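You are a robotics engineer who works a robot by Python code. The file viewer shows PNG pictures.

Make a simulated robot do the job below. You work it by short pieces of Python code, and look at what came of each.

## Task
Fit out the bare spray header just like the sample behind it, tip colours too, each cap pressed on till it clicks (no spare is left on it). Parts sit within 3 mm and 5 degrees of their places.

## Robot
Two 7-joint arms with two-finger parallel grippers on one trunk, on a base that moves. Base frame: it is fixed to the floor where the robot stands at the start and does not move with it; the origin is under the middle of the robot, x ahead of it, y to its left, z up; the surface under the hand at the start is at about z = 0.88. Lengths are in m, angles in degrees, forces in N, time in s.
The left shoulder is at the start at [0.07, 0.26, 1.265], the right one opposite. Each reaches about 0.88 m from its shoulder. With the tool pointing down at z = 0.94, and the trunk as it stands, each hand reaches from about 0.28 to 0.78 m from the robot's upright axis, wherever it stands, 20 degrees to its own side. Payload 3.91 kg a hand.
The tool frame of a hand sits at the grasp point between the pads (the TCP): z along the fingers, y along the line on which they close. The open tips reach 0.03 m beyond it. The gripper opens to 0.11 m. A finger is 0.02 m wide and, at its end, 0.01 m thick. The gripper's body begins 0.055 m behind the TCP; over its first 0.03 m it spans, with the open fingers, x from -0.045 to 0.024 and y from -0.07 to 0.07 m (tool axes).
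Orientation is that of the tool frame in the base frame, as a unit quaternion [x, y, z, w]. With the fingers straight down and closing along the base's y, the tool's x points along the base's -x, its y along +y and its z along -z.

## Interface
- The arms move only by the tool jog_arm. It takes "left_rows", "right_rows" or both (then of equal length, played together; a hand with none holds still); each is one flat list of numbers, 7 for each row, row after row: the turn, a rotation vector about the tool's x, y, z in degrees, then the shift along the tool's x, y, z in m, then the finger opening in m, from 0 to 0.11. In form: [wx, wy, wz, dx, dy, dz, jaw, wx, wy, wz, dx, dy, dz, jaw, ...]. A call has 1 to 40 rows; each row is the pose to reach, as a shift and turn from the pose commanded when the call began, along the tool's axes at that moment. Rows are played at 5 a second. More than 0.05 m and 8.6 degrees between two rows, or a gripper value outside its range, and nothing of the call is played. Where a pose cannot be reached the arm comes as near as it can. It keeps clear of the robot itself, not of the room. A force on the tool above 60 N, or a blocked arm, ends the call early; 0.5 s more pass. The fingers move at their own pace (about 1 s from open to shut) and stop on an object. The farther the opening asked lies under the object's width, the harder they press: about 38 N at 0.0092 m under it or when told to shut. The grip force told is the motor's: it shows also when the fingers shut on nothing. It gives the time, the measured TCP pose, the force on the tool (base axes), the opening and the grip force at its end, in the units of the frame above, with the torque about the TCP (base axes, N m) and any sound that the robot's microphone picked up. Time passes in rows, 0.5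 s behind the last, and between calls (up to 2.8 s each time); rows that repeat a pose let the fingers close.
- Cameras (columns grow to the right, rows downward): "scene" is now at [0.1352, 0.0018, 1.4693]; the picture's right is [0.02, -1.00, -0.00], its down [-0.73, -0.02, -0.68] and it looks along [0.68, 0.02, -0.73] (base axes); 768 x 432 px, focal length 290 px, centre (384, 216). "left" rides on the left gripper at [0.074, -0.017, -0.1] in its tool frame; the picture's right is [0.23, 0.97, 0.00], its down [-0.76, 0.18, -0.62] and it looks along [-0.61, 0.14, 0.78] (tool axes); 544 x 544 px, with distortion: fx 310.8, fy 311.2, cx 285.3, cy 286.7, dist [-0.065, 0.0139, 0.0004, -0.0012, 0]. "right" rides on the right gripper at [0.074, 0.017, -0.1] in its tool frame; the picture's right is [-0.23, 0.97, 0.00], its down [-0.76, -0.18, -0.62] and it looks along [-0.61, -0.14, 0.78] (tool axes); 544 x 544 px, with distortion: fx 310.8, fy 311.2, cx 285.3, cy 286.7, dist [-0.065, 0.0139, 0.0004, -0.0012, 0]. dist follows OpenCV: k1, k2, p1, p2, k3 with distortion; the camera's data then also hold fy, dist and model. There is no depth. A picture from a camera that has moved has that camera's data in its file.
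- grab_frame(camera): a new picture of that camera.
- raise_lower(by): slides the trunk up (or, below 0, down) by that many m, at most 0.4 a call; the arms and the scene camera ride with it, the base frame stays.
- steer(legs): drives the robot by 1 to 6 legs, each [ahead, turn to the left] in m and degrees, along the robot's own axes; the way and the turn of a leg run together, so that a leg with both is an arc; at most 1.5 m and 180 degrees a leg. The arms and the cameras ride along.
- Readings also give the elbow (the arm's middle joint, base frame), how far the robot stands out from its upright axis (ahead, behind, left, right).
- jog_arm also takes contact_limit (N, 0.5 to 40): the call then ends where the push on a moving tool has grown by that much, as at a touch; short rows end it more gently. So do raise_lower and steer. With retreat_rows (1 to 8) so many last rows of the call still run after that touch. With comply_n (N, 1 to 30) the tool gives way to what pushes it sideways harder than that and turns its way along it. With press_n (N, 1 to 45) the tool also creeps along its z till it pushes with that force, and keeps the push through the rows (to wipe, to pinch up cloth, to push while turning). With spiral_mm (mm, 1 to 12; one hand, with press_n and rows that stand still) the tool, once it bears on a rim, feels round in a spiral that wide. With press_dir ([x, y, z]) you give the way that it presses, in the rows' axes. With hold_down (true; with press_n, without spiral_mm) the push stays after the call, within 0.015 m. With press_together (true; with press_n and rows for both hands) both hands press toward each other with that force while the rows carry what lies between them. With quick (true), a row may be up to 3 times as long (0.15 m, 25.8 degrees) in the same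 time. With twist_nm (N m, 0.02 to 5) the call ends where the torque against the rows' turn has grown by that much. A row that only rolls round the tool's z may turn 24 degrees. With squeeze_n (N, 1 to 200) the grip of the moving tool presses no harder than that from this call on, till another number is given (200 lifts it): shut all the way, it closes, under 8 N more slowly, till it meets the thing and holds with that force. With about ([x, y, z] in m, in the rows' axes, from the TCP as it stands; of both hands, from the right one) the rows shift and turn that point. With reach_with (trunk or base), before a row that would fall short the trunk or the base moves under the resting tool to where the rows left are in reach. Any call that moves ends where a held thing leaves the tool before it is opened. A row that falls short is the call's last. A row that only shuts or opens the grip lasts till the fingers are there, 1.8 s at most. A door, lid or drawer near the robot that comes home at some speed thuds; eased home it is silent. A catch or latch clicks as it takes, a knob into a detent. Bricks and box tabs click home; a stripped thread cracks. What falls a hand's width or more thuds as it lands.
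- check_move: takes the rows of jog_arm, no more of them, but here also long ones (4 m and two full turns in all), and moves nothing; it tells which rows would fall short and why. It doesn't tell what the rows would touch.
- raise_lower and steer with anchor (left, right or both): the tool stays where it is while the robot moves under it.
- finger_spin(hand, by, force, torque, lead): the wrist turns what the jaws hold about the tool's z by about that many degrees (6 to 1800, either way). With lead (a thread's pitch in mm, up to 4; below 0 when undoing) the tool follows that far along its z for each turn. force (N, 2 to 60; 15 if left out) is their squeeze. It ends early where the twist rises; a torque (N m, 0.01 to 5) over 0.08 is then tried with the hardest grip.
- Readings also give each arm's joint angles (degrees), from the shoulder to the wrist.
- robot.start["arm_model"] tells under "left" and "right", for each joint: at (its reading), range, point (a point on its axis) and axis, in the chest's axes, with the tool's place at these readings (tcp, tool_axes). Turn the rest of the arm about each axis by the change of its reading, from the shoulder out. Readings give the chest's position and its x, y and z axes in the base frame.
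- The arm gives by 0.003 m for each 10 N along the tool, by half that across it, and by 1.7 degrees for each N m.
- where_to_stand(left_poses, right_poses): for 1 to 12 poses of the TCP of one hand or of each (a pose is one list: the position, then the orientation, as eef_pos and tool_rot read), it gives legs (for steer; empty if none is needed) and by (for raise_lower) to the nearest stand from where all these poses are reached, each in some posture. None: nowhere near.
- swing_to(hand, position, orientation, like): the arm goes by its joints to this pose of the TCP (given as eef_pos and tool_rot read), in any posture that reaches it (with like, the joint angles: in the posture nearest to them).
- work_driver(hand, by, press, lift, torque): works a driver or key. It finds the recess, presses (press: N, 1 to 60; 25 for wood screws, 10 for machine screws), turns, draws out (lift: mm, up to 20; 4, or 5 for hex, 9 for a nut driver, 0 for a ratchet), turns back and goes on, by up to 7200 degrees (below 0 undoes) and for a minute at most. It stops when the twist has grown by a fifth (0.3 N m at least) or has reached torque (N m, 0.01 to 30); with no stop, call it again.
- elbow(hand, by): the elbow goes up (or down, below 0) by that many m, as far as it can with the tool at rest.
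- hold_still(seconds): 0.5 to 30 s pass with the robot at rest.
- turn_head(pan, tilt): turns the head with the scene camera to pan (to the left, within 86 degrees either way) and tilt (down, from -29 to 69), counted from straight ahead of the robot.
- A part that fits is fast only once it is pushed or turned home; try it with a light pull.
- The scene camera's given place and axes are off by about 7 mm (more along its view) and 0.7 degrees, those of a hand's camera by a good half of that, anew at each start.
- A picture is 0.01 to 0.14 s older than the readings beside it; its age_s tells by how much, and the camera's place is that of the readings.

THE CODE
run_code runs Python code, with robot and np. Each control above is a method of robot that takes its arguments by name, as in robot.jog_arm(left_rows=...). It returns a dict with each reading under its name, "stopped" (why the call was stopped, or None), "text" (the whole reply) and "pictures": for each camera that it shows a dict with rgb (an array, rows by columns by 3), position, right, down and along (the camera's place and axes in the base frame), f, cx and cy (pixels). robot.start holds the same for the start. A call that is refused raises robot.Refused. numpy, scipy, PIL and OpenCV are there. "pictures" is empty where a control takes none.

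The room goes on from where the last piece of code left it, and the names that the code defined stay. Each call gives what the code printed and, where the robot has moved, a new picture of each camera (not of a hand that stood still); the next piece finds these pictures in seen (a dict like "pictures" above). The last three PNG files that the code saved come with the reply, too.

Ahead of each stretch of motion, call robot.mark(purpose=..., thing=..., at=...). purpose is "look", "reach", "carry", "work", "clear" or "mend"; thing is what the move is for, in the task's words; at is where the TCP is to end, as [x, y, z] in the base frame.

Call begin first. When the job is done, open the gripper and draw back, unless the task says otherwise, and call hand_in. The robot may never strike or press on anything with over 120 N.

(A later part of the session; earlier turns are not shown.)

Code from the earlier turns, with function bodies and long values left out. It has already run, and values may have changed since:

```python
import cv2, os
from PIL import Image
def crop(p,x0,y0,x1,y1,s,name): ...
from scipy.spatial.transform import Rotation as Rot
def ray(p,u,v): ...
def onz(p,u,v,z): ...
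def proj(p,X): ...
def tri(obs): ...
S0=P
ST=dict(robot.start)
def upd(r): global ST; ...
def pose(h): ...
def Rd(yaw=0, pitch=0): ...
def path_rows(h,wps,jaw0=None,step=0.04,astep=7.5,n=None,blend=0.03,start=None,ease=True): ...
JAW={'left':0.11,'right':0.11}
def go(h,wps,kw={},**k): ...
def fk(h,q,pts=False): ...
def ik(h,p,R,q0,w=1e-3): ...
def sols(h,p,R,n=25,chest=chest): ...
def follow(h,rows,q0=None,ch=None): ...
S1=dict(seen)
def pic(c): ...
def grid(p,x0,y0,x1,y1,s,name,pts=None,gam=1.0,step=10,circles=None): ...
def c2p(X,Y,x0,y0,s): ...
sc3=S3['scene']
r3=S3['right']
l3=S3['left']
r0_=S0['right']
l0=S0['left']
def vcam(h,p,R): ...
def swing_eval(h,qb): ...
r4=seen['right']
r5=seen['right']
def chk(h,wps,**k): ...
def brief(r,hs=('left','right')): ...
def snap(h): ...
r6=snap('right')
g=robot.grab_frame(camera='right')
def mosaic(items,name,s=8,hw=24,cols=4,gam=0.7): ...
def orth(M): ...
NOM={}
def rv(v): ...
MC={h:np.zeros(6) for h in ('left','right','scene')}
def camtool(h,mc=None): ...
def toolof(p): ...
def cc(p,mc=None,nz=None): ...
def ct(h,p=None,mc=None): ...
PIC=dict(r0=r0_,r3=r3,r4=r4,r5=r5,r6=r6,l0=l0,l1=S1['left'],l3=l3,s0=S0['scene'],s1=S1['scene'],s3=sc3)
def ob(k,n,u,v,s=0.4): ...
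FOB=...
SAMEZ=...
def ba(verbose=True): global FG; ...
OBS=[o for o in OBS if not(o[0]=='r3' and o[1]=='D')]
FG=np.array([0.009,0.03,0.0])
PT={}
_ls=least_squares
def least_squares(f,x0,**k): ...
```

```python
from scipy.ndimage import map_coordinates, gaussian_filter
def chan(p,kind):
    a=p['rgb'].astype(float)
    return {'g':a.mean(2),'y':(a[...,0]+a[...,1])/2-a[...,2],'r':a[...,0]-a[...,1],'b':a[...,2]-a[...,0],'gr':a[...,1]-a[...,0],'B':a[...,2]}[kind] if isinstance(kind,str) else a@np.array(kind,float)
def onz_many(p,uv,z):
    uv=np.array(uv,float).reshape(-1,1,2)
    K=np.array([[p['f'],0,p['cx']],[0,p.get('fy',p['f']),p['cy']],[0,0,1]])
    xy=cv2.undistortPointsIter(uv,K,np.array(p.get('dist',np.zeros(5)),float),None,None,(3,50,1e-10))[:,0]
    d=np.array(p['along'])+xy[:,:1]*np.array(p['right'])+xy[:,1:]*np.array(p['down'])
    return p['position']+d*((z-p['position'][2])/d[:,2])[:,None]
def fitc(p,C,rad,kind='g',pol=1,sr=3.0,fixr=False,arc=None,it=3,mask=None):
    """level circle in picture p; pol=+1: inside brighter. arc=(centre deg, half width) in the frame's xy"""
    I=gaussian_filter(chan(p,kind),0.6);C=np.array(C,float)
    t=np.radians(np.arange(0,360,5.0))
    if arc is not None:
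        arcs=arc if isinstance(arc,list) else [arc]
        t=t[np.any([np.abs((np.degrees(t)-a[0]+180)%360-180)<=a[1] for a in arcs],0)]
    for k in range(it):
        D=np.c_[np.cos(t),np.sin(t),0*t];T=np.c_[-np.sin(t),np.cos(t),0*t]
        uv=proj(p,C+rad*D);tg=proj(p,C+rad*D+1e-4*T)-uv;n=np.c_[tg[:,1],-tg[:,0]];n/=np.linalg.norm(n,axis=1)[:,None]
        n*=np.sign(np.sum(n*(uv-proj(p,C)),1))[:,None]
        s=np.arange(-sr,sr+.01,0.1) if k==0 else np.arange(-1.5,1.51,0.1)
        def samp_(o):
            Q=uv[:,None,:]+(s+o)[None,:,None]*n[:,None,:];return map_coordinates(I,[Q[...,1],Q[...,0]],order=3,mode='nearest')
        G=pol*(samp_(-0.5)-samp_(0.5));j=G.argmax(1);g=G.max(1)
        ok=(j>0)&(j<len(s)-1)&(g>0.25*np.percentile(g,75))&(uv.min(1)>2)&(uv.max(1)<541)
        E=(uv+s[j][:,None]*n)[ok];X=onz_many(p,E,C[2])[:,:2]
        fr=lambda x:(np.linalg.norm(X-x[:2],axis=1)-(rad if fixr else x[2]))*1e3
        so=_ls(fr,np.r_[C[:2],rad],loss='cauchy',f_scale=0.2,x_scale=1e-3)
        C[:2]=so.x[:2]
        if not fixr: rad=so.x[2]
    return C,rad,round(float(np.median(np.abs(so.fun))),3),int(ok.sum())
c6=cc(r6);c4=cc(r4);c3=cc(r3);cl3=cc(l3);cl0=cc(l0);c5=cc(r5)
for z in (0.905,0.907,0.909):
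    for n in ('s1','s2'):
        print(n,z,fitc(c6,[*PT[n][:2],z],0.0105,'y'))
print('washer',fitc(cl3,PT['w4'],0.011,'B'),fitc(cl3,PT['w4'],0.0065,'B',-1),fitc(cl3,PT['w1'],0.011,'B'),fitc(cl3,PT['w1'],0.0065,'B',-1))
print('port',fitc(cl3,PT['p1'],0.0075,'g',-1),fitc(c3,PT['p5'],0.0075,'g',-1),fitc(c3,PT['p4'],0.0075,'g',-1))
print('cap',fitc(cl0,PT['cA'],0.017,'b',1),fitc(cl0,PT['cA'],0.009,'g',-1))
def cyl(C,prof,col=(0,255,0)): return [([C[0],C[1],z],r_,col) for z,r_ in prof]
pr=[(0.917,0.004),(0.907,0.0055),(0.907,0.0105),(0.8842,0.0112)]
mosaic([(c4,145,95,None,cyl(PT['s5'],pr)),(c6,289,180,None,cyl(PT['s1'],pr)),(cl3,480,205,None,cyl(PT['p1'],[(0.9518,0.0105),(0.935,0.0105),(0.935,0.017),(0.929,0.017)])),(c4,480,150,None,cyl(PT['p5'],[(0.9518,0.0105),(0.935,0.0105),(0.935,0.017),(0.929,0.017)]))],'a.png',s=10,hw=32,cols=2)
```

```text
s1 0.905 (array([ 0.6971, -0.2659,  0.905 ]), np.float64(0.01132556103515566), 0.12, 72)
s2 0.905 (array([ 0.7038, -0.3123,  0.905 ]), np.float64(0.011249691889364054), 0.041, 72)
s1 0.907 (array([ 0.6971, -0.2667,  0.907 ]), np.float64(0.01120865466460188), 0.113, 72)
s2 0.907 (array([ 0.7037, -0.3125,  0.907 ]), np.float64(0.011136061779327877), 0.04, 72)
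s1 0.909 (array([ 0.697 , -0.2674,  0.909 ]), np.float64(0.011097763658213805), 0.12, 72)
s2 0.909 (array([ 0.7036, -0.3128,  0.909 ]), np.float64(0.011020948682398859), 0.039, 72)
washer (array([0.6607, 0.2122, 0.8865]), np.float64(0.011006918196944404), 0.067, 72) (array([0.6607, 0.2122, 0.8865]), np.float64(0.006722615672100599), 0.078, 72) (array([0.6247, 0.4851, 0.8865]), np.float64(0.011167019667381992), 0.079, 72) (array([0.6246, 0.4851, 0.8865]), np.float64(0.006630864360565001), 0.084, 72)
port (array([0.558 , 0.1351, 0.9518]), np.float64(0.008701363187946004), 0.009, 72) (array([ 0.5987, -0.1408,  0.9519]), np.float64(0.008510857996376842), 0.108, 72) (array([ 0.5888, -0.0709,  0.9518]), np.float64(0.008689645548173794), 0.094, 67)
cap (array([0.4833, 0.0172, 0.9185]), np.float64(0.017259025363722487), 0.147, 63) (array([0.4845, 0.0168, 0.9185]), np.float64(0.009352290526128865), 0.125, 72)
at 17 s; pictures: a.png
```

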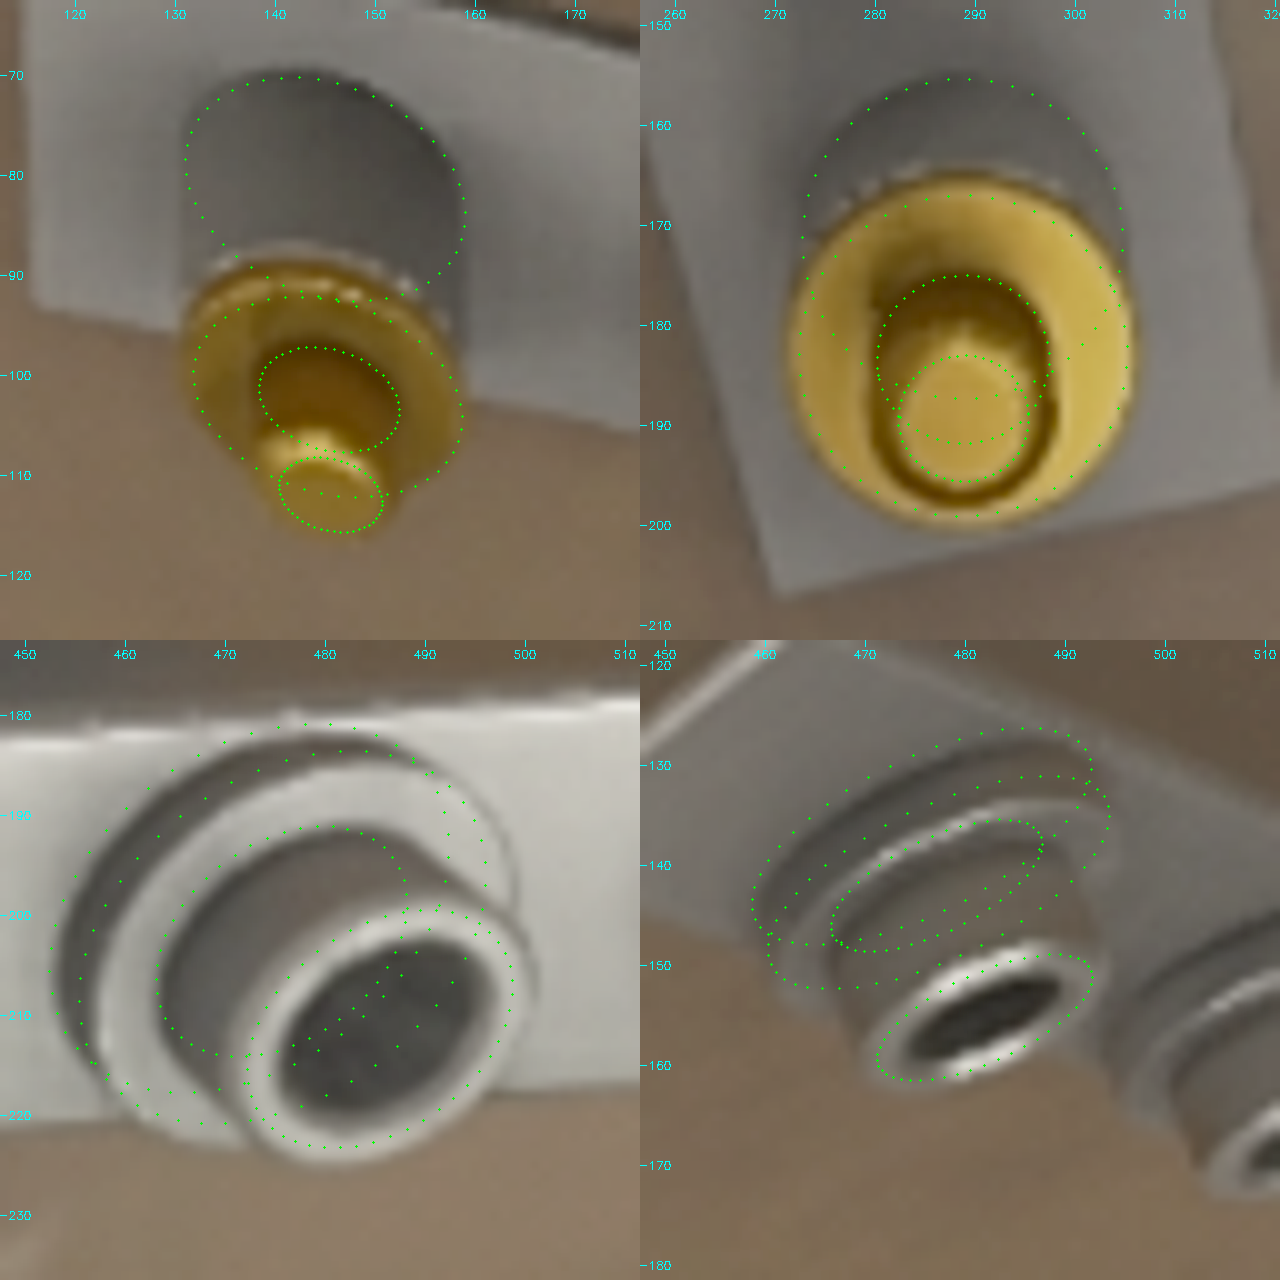

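```python
TIP=0.0295
EST={}
def look(h,pred=None):
    p=snap(h)
    a=[p['rgb'].astype(float)]+[pic(h)['rgb'].astype(float) for i in range(2)]
    p['rgb']=np.mean(a,0).round().astype(np.uint8)
    t,Rm=toolof(p);p['meas']=(t.copy(),Rm.copy())
    if h in PRED and PRED[h] is not None:
        d=t-PRED[h][0]
        print('meas-pred mm',np.round(d*1e3,1),np.round((Rot.from_matrix(Rm)*PRED[h][1].inv()).as_rotvec(degrees=True),2))
        if np.linalg.norm(d)<0.003: t=t-0.4*d
    p['_t']=(t,Rm);EST[h]=(t,Rot.from_matrix(Rm));PRED[h]=None
    return p
PRED={}
def cur(h):
    if PRED.get(h) is not None: return PRED[h]
    return EST[h] if h in EST and EST[h] is not None else pose(h)
def play(h,rows,**kw):
    p0,r0=cur(h);rows=np.array(rows,float)
    r=upd(robot.jog_arm(**{h+'_rows':[float(x) for x in rows.ravel()]},**kw))
    JAW[h]=float(rows[-1,6])
    if r['stopped'] or 'press_n' in kw or 'comply_n' in kw: PRED[h]=None;EST[h]=None
    else: PRED[h]=(p0+r0.apply(rows[-1,3:6]),r0*Rot.from_rotvec(rows[-1,:3],degrees=True))
    brief(r,(h,));return r
def plan(h,wps,**k): return path_rows(h,wps,start=cur(h),**k)
def ok(h,rows):
    c=robot.check_move(**{h+'_rows':[float(x) for x in np.array(rows).ravel()]})['text']
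    if 'every row' not in c: raise RuntimeError(c)
    return rows
def addjaw(rows,j,n=1):
    l=rows[-1].copy();l[6]=j;return np.vstack([rows]+[l]*n)
EST['right']=(r6['_t'][0]+r6['nz'][:3],Rot.from_matrix(rv(r6['nz'][3:])@r6['_t'][1]));print(EST['right'][0])
ZF=0.9068
G=np.array([0.6971,-0.2666,ZF+0.0015+TIP])
robot.mark(purpose='reach',thing='strainer',at=list(G))
rows=plan('right',[(G+[0,0,0.025],Rd(98),0.024),(G,Rd(98),0.024)],step=0.02,blend=0.01)
print(rows)
r=play('right',ok('right',rows))
a=look('right');ca=cc(a)
print(fitc(ca,[*G[:2],ZF],0.011,'y',arc=(278,50),fixr=True),EST['right'][0])
grid(ca,215,170,365,310,7,'a.png',gam=0.7,circles=cyl(G,[(0.917,0.004),(ZF,0.0055),(ZF,0.011)]))
```

```text
[ 0.6974 -0.2616  1.0018]
[[ 0.0012 -0.035   0.0013  0.0009  0.0002  0.0071  0.0289]
 [ 0.0037 -0.105   0.0038  0.0026  0.0005  0.0213  0.0267]
 [ 0.0062 -0.1749  0.0063  0.0042  0.0009  0.0355  0.0245]
 [ 0.0068 -0.1925  0.0069  0.0048  0.001   0.0497  0.024 ]
 [ 0.0068 -0.1925  0.0069  0.0047  0.001   0.0597  0.024 ]
 [ 0.0068 -0.1925  0.0069  0.0047  0.001   0.064   0.024 ]]
right [ 0.6962 -0.2671  0.9365] ypr [97.9 -0.2 -0. ] w 0.0238 gf 0.1 F [1.7, -0.1, -0.6] T [-0.02, 0.01, -0.01] q [  97   28 -119   85  -65    9   49]
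t 18.9 stopped None []
meas-pred mm [-0.6 -0.1 -1.1] [ 0.18  0.01 -0.04]
(array([ 0.6971, -0.2673,  0.9068]), 0.011, 0.052, 20) [ 0.6967 -0.2667  0.9372]
at 19 s; pictures: scene, right, a.png
```

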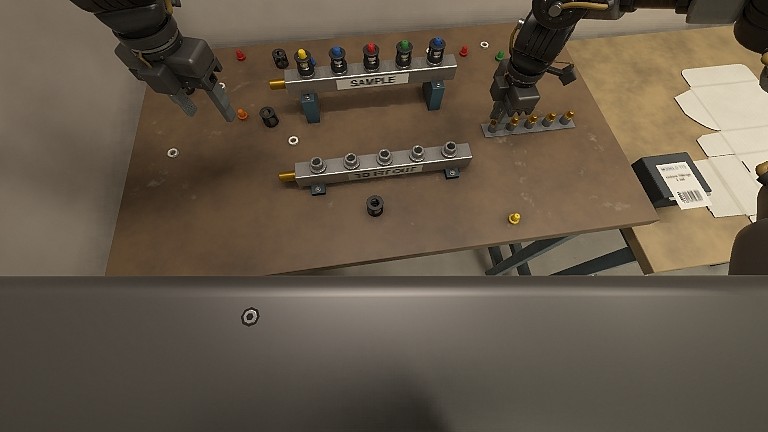

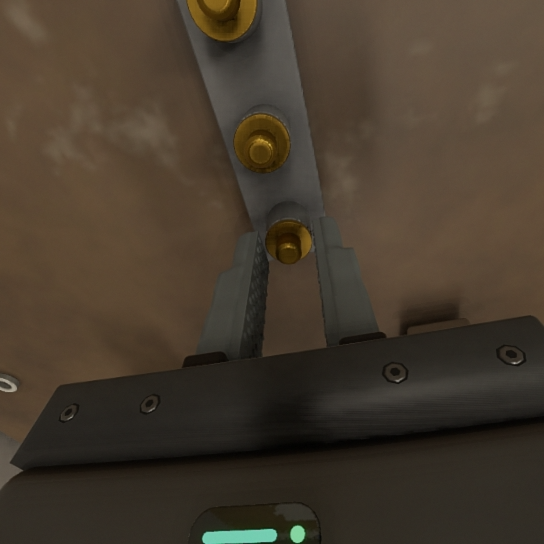

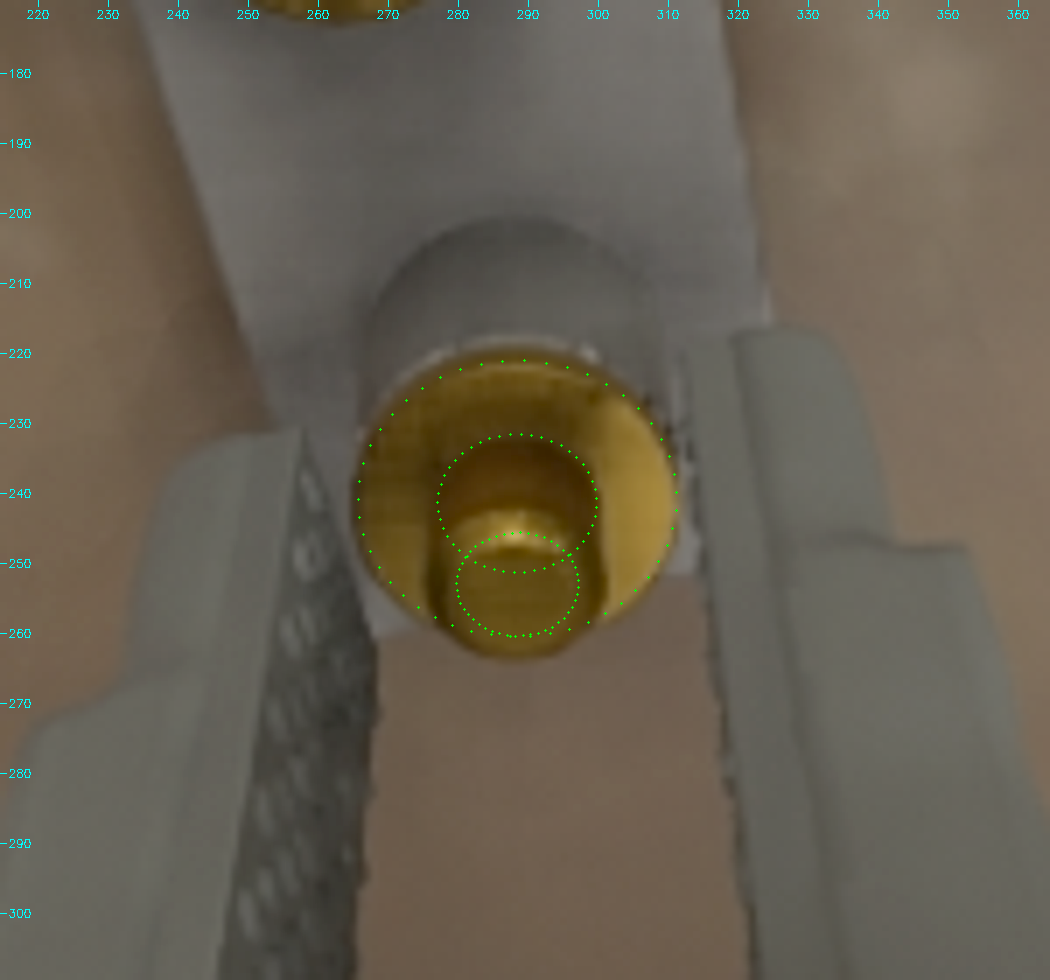

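```python
r=play('right',[[0,0,0,0,0,0,0.0]],squeeze_n=15)
b=look('right')
grid(cc(b),215,170,365,310,7,'a.png',gam=0.7,circles=cyl(G,[(0.917,0.004),(ZF,0.0055),(ZF,0.011)]))
```

```text
right [ 0.6964 -0.2669  0.9367] ypr [97.9 -0.2 -0. ] w 0.0106 gf 18.4 F [0.0, -0.3, 0.4] T [0.01, 0.02, 0.03] q [  97   28 -119   85  -65    9   49]
t 20.2 stopped None []
meas-pred mm [-0.   0.1 -0.2] [-0.01 -0.01 -0.01]
at 20 s; pictures: scene, right, a.png
```

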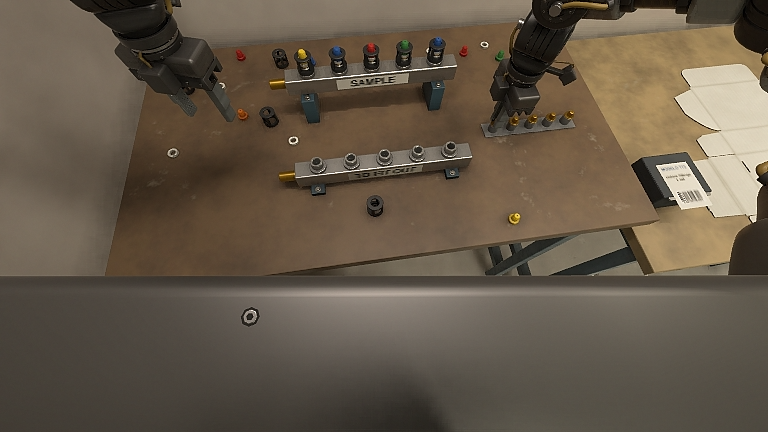

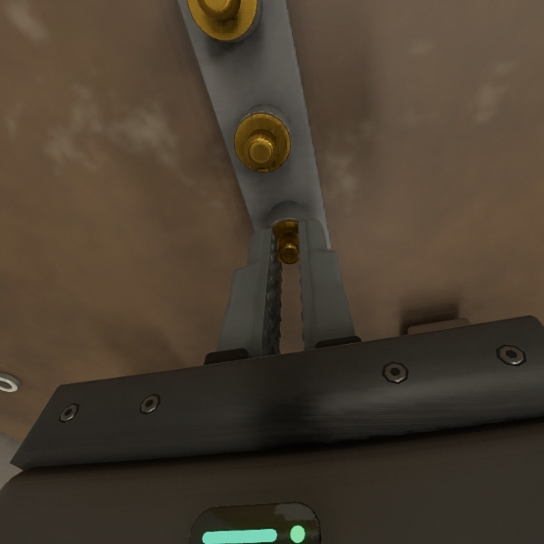

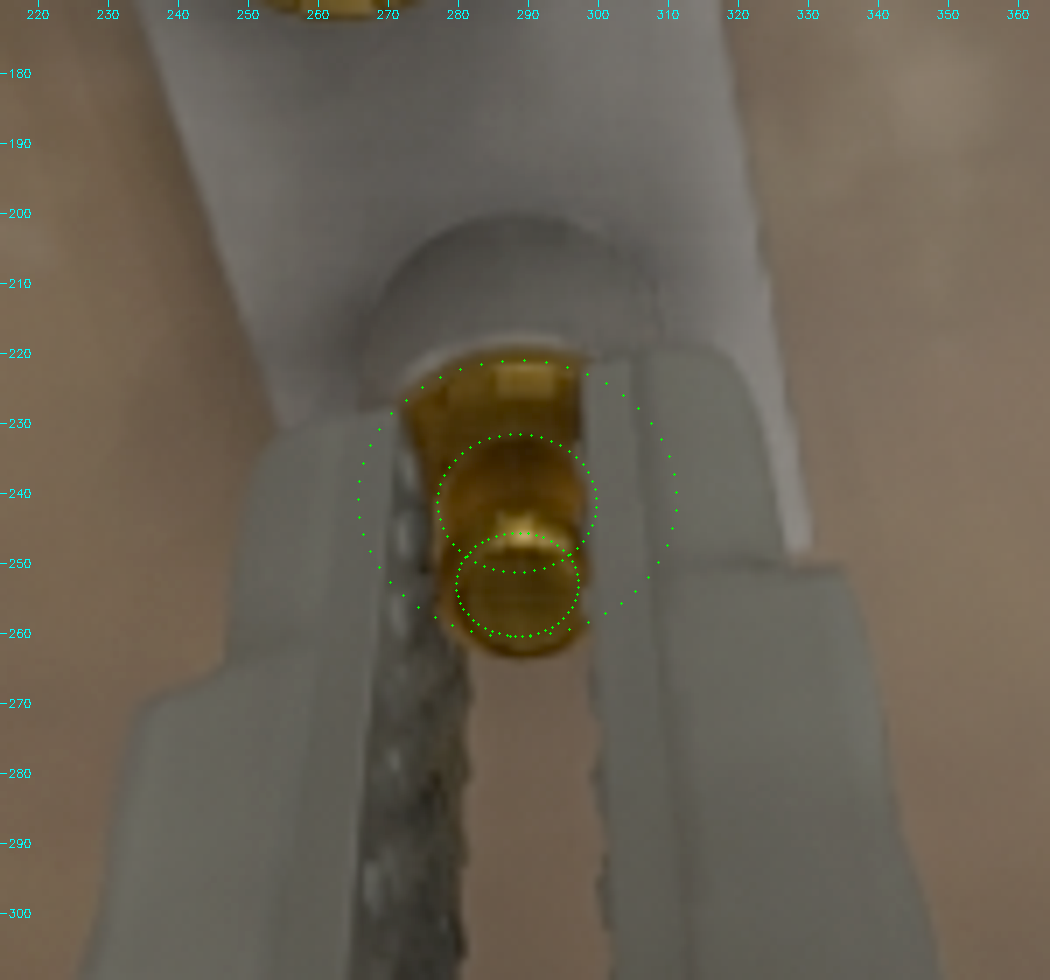

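```python
ZP=0.9518
p0=cur('right')[0]
H=np.array([*PT['p1'][:2],1.028])
robot.mark(purpose='carry',thing='strainer',at=[H[0],H[1],0.986])
rows=plan('right',[(p0+[0,0,0.03],Rd(98),0),(p0+[0,0,0.06],Rd(98),0),([0.65,-0.16,1.04],Rd(98),0),(H,Rd(98),0)],step=0.035,blend=0.02)
rows=np.vstack([[0,0,0,0,0,-0.005,0],rows])
r=play('right',ok('right',rows))
a=look('right');ca=cc(a);print(EST['right'][0])
lb=look('left')
grid(ca,215,150,365,290,7,'a.png',gam=0.7,circles=cyl(PT['p1'],[(ZP,0.0087),(ZP,0.011)]))
grid(cc(lb),400,150,544,330,6,'b.png',gam=0.7)
```

```text
right [0.5586 0.1355 1.026 ] ypr [97.9  0.1  0.1] w 0.0106 gf 18.2 F [-0.3, 0.3, -0.3] T [-0.05, 0.02, 0.02] q [ 106  -22 -107   78  -71   19   92]
t 24.2 stopped None []
meas-pred mm [ 0.4  0.2 -1.7] [-0.05  0.06 -0.12]
[0.5586 0.136  1.027 ]
at 24 s; pictures: scene, right, a.png, b.png
```

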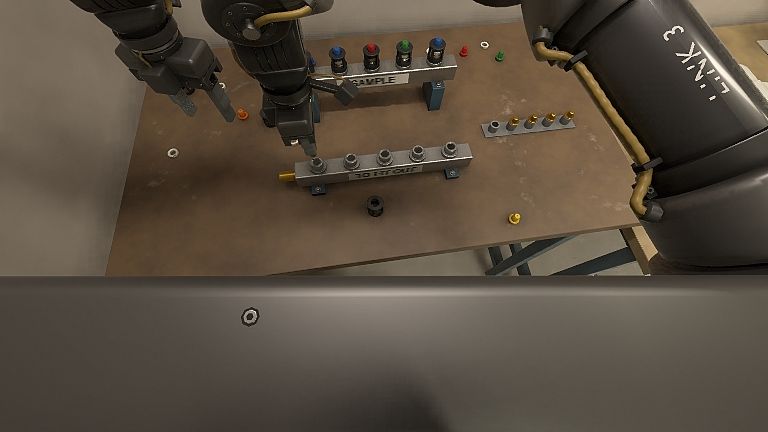

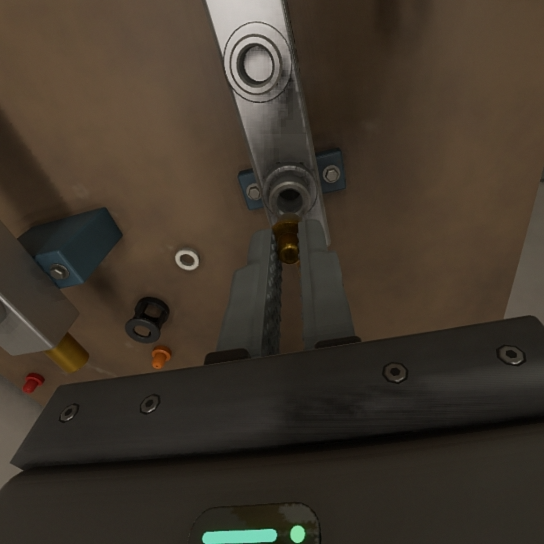

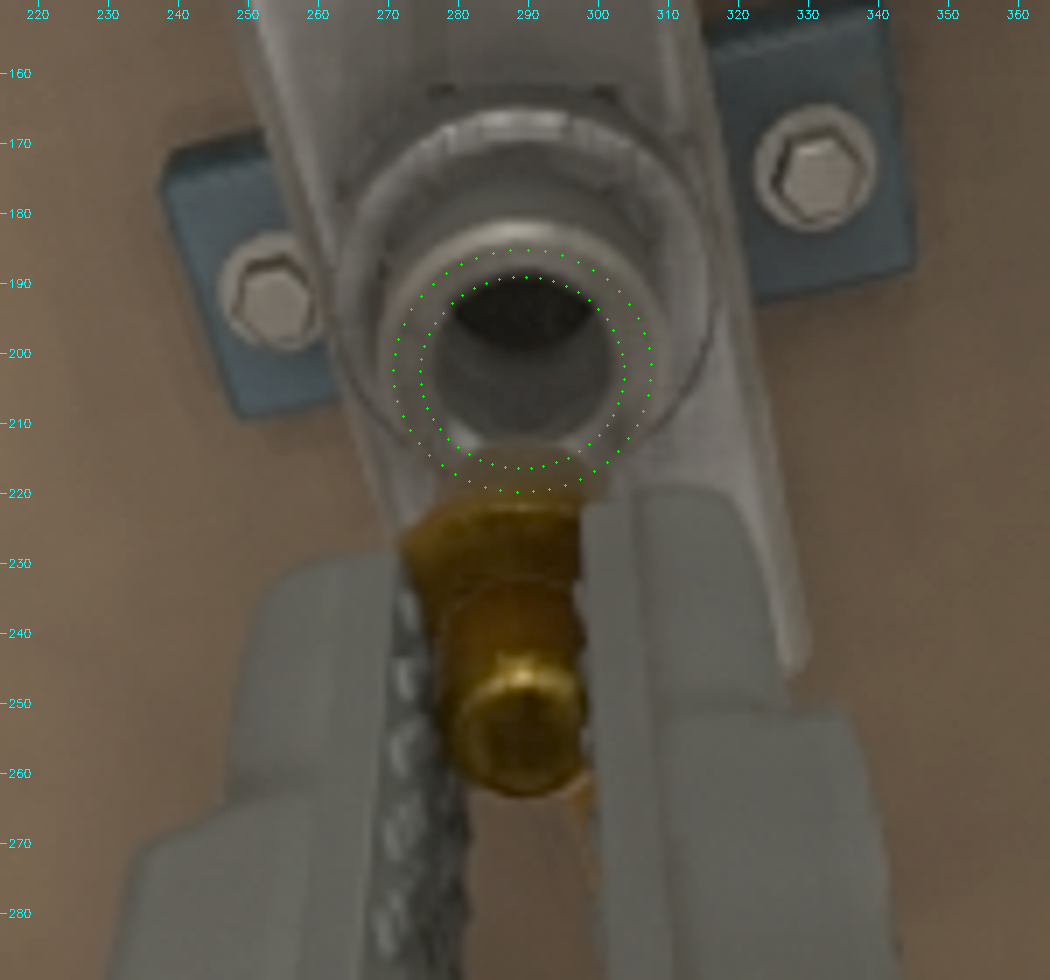

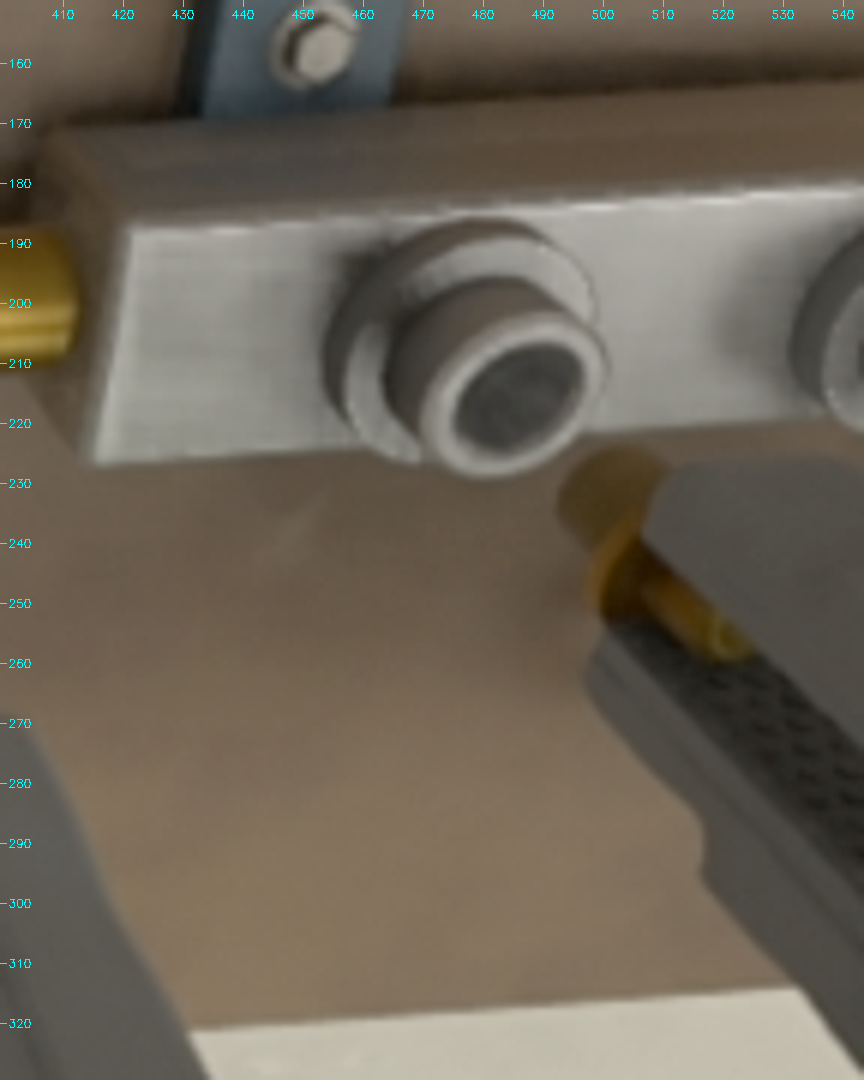

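```python
ra1=a;la1=lb
print(fitc(ca,PT['p2'],0.0075,'g',1),fitc(ca,PT['p2'],0.0122,'g',1,sr=2),fitc(ca,[*PT['p2'][:2],0.937],0.017,'g',1,sr=2))
print(fitc(ca,PT['p1'],0.0078,'g',-1,arc=(278,130)),fitc(ca,PT['p1'],0.0122,'g',1,arc=(278,130)),fitc(ca,[*PT['p1'][:2],0.937],0.017,'g',1,arc=(278,130),sr=2))
cl=cc(lb)
print(fitc(cl,PT['p1'],0.0087,'g',-1))
tp,tR=EST['right']
pr=[(tp[2]-0.0305,0.011),(tp[2]-0.0325,0.011),(tp[2]-0.0505,0.007),(tp[2]-0.0205,0.004)]
mosaic([(ca,257,62,None,cyl(PT['p2'],[(ZP,0.0075),(ZP,0.0122),(0.937,0.017)])),(cl,505,240,None,cyl(tp,pr))],'a.png',s=8,hw=48,cols=2)
```

```text
(array([0.5668, 0.065 , 0.9518]), np.float64(0.006640788661094268), 0.107, 65) (array([0.5682, 0.0654, 0.9518]), np.float64(0.01132388394567941), 0.006, 72) (array([0.5683, 0.0654, 0.937 ]), np.float64(0.01696176974180064), 0.052, 72)
(array([0.5582, 0.1346, 0.9518]), np.float64(0.007790682721369344), 0.12, 52) (array([0.5582, 0.1351, 0.9518]), np.float64(0.012598045382363466), 0.061, 41) (array([0.5582, 0.1351, 0.937 ]), np.float64(0.016993356029581175), 0.112, 47)
(array([0.5588, 0.1355, 0.9518]), np.float64(0.008713943593781923), 0.064, 72)
at 24 s; pictures: a.png
```

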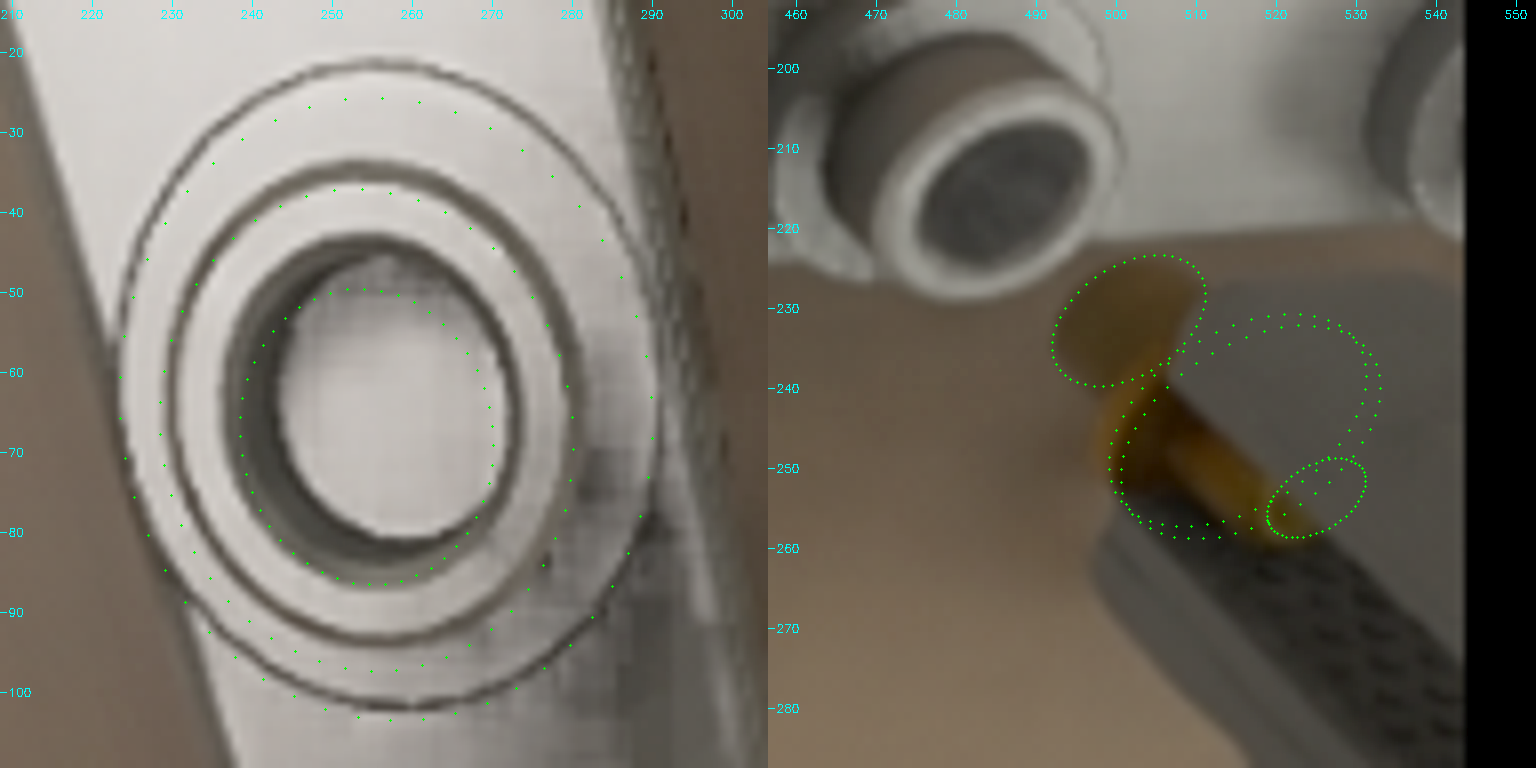

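```python
def lower(h,xy,z1,R,zc=None,lim=4,dz=0.005,jaw=None):
    """one call: sideways correction in the first part, then straight down to z1, ending at a touch"""
    p0,r0=cur(h);j=JAW[h] if jaw is None else jaw
    zc=p0[2]-0.008 if zc is None else zc
    n=int(np.ceil((p0[2]-z1)/dz));rows=[]
    for z in np.linspace(p0[2],z1,n+1)[1:]:
        f=min(1,(p0[2]-z)/(p0[2]-zc));p=np.r_[p0[:2]+f*(np.array(xy)-p0[:2]),z]
        rows.append(list(f*(r0.inv()*R).as_rotvec(degrees=True))+list(r0.inv().apply(p-p0))+[j])
    return play(h,ok(h,rows),contact_limit=lim)
robot.mark(purpose='carry',thing='strainer',at=[0.5582,0.1351,0.985])
r=lower('right',[0.5582,0.1351],0.982,Rd(98))
a=look('right');print(EST['right'][0]);lb=look('left')
mosaic([(cc(a),288,235),(cc(lb),490,220)],'a.png',s=8,hw=48,cols=2)
```

```text
right [0.5589 0.1361 0.9849] ypr [98.  0.  0.] w 0.0106 gf 17.6 F [0.7, 0.0, -0.2] T [-0.01, 0.02, 0.01] q [ 101  -22 -110   77  -69   16   92]
t 26.8 stopped stopped in row 9 (right hand): the force on the tool changed by as much as was asked; the commanded pose now lies on the row's line, as far along as the tool got ["stopped in row 9 (right hand): the force on the tool changed by as much as was asked; the commanded pose now lies on the row's line, as far along as the tool got"]
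[0.5589 0.1364 0.985 ]
at 27 s; pictures: scene, right, a.png
```

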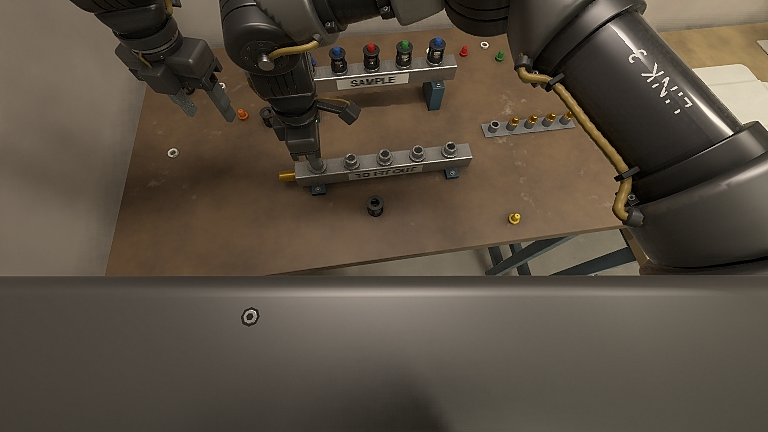

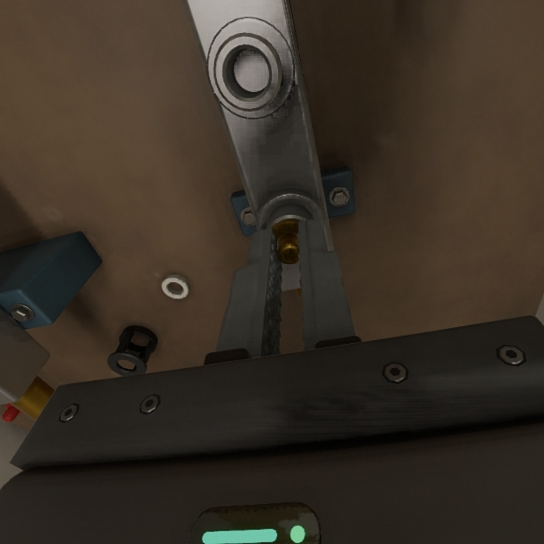

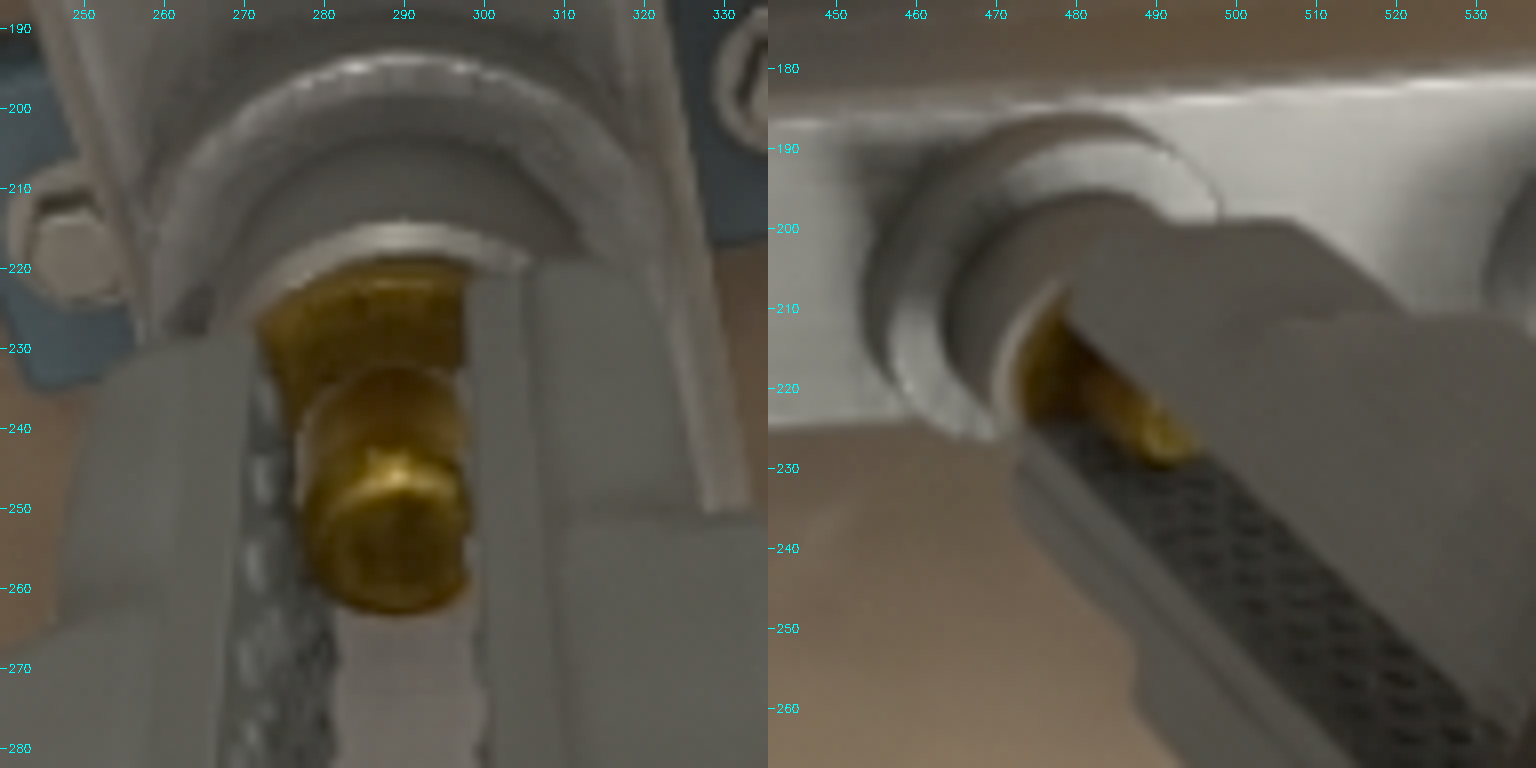

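```python
SP={1:[0.6971,-0.2666],2:[0.7038,-0.3122],3:[0.7106,-0.3577],4:[0.7173,-0.4031],5:[0.7241,-0.4485]}
ub=np.array([0.5982-0.5583,-0.1416-0.1355])/4
PP={i:np.array([0.5583,0.1355])+(i-1)*ub for i in range(1,6)}
def release(h,j,up=0.012):
    robot.mark(purpose='clear',thing='placed part',at=list(cur(h)[0]+[0,0,up]))
    return play(h,[[0,0,0,0,0,0,j]])
def to_strainer(i):
    p0=cur('right')[0];G=np.array([*SP[i],ZF+0.0015+TIP])
    robot.mark(purpose='reach',thing='strainer',at=list(G))
    rows=plan('right',[(p0+[0,0,0.045],Rd(98),0.024),([0.64,-0.2,1.03],Rd(98),0.024),(G+[0,0,0.05],Rd(98),0.024),(G+[0,0,0.008],Rd(98),0.024)],step=0.038,blend=0.02)
    rows=np.vstack([[0,0,0,0,0,-0.006,0.024],rows])
    play('right',ok('right',rows))
    a=look('right');ca=cc(a)
    f1=fitc(ca,[*SP[i],ZF],0.0113,'y',arc=[(8,30),(188,30),(278,60)]);print(f1,EST['right'][0])
    C=f1[0].copy();C[:2]+=0.0004*np.array([np.cos(np.radians(98)),np.sin(np.radians(98))])
    grid(ca,225,175,355,285,7,'a.png',gam=0.7,circles=cyl(C,[(0.917,0.004),(ZF,0.0055),(ZF,0.011)]))
    return C
release('right',0.024)
C=to_strainer(2)
lb=look('left');mosaic([(cc(lb),485,210)],'b.png',s=8,hw=40,cols=1)
```

```text
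right [0.5592 0.1363 0.9846] ypr [98.  0.  0.] w 0.0237 gf 0.0 F [0.2, -0.2, 0.0] T [-0.01, -0.01, 0.0] q [ 101  -22 -110   76  -69   16   92]
t 27.4 stopped None []
right [ 0.7025 -0.3142  0.9473] ypr [98.  0.  0.] w 0.0237 gf 0.0 F [1.0, -0.5, 0.6] T [0.03, 0.01, 0.0] q [ 101   31 -125   84  -62   12   45]
t 31.4 stopped None []
meas-pred mm [-0.7 -2.   2. ] [ 0.03 -0.01  0.04]
(array([ 0.7032, -0.3122,  0.9068]), np.float64(0.011112424012488967), 0.111, 48) [ 0.7034 -0.3134  0.947 ]
at 31 s; pictures: scene, right, a.png, b.png
```

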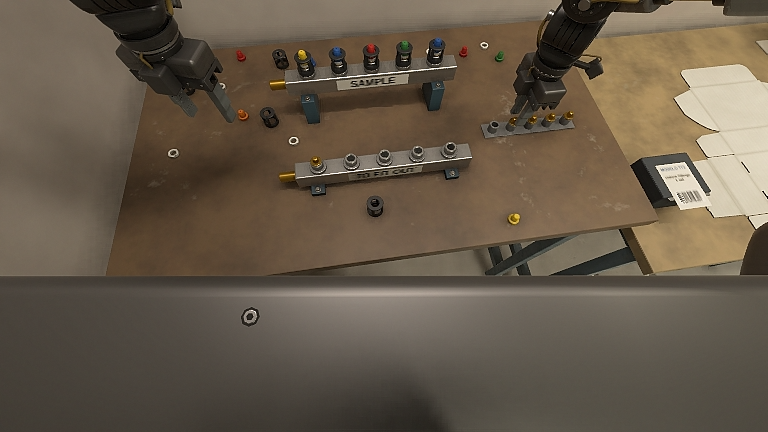

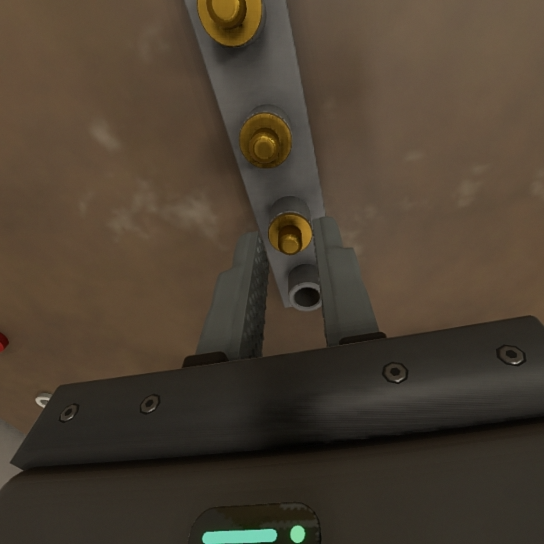

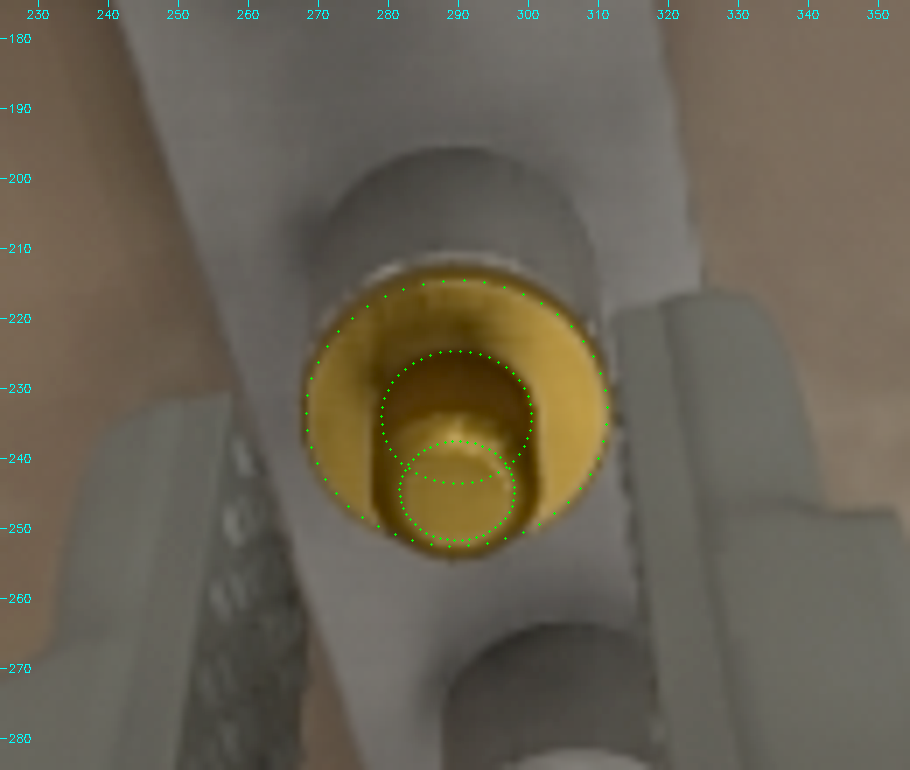

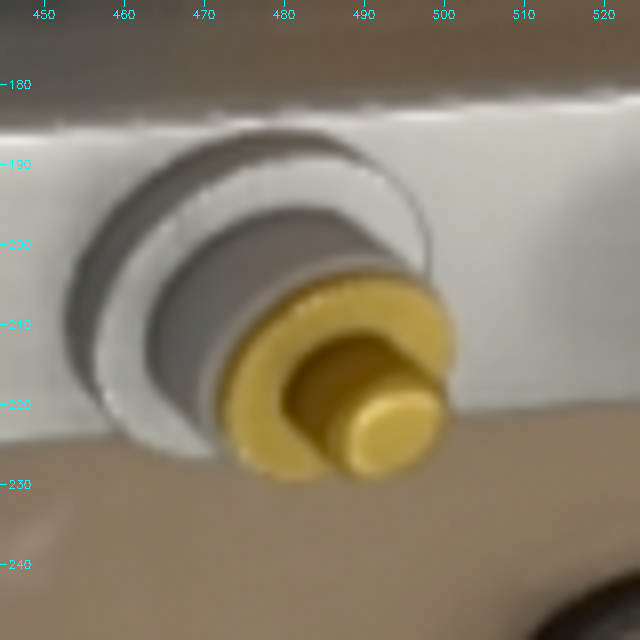

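```python
def grip(h,G,R,sq,j=0.0,n=2):
    rows=plan(h,[(G,R,JAW[h])],n=n,ease=False,blend=0)
    rows=addjaw(rows,j)
    return play(h,ok(h,rows),squeeze_n=sq)
def fit_port(ca,xy,yaw):
    near=(yaw+180)%360
    f1=fitc(ca,[*xy,0.937],0.017,'g',1,arc=(near,120),sr=3);f2=fitc(ca,[*xy,ZP],0.0078,'g',-1,arc=(near,130));f3=fitc(ca,[*xy,ZP],0.0124,'g',1,arc=(near,130))
    print('port',f1,f2,f3,sep='\n  ')
    return f1,f2,f3
def strainer_carry(C,i):
    G=np.array([C[0],C[1],ZF+0.0012+TIP])
    grip('right',G,Rd(98),15)
    assert 0.009<ST['right_gripper_width']<0.012
    b=look('right')
    p0=cur('right')[0];H=np.array([*PP[i],1.018])
    robot.mark(purpose='carry',thing='strainer',at=[H[0],H[1],0.985])
    mid=p0+(H-p0)*0.4;mid[2]=1.03
    rows=plan('right',[(p0+[0,0,0.03],Rd(98),0),(p0+[0,0,0.06],Rd(98),0),(mid,Rd(98),0),(H+[0,0,0.012],Rd(98),0),(H,Rd(98),0)],step=0.035,blend=0.02)
    rows=np.vstack([[0,0,0,0,0,-0.005,0],rows])
    play('right',ok('right',rows))
    a=look('right');ca=cc(a);print(EST['right'][0])
    F=fit_port(ca,PP[i],98);xy=F[0][0][:2]
    tp=EST['right'][0]
    mosaic([(cc(b),288,235,None,cyl(EST_b,[(EST_b[2]-0.0205,0.004),(EST_b[2]-0.0305,0.011)])) for EST_b in [b['_t'][0]]]+[(ca,288,222,None,cyl(xy,[(ZP,0.0078),(ZP,0.0124),(0.937,0.017)])+cyl(tp,[(tp[2]-0.0205,0.004),(tp[2]-0.0305,0.011)],(255,0,0)))],'a.png',s=8,hw=52,cols=2)
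    return xy
xy=strainer_carry(C,2)
```

```text
right [ 0.704  -0.3113  0.9368] ypr [98.  -0.   0.2] w 0.0106 gf 18.4 F [-0.3, 0.0, -1.3] T [-0.01, 0.0, -0.01] q [ 100   31 -125   83  -61   12   45]
t 33.5 stopped None []
meas-pred mm [ 0.2  0.9 -0.2] [ 0.04  0.12 -0.02]
right [0.5694 0.0661 1.0172] ypr [98.   0.2  0. ] w 0.0106 gf 18.6 F [-0.3, 0.0, -0.6] T [-0.02, 0.0, 0.0] q [ 107  -11 -109   91  -67   16   95]
t 37.4 stopped None []
meas-pred mm [ 0.4  0.2 -1.2] [-0.13 -0.06 -0.01]
[0.5685 0.0663 1.0173]
port
  (array([0.568 , 0.0664, 0.937 ]), np.float64(0.01697892548823167), 0.07, 43)
  (array([0.568 , 0.0662, 0.9518]), np.float64(0.007727888390010744), 0.061, 46)
  (array([0.568 , 0.0663, 0.9518]), np.float64(0.012445577401852927), 0.045, 34)
at 37 s; pictures: scene, right, a.png
```

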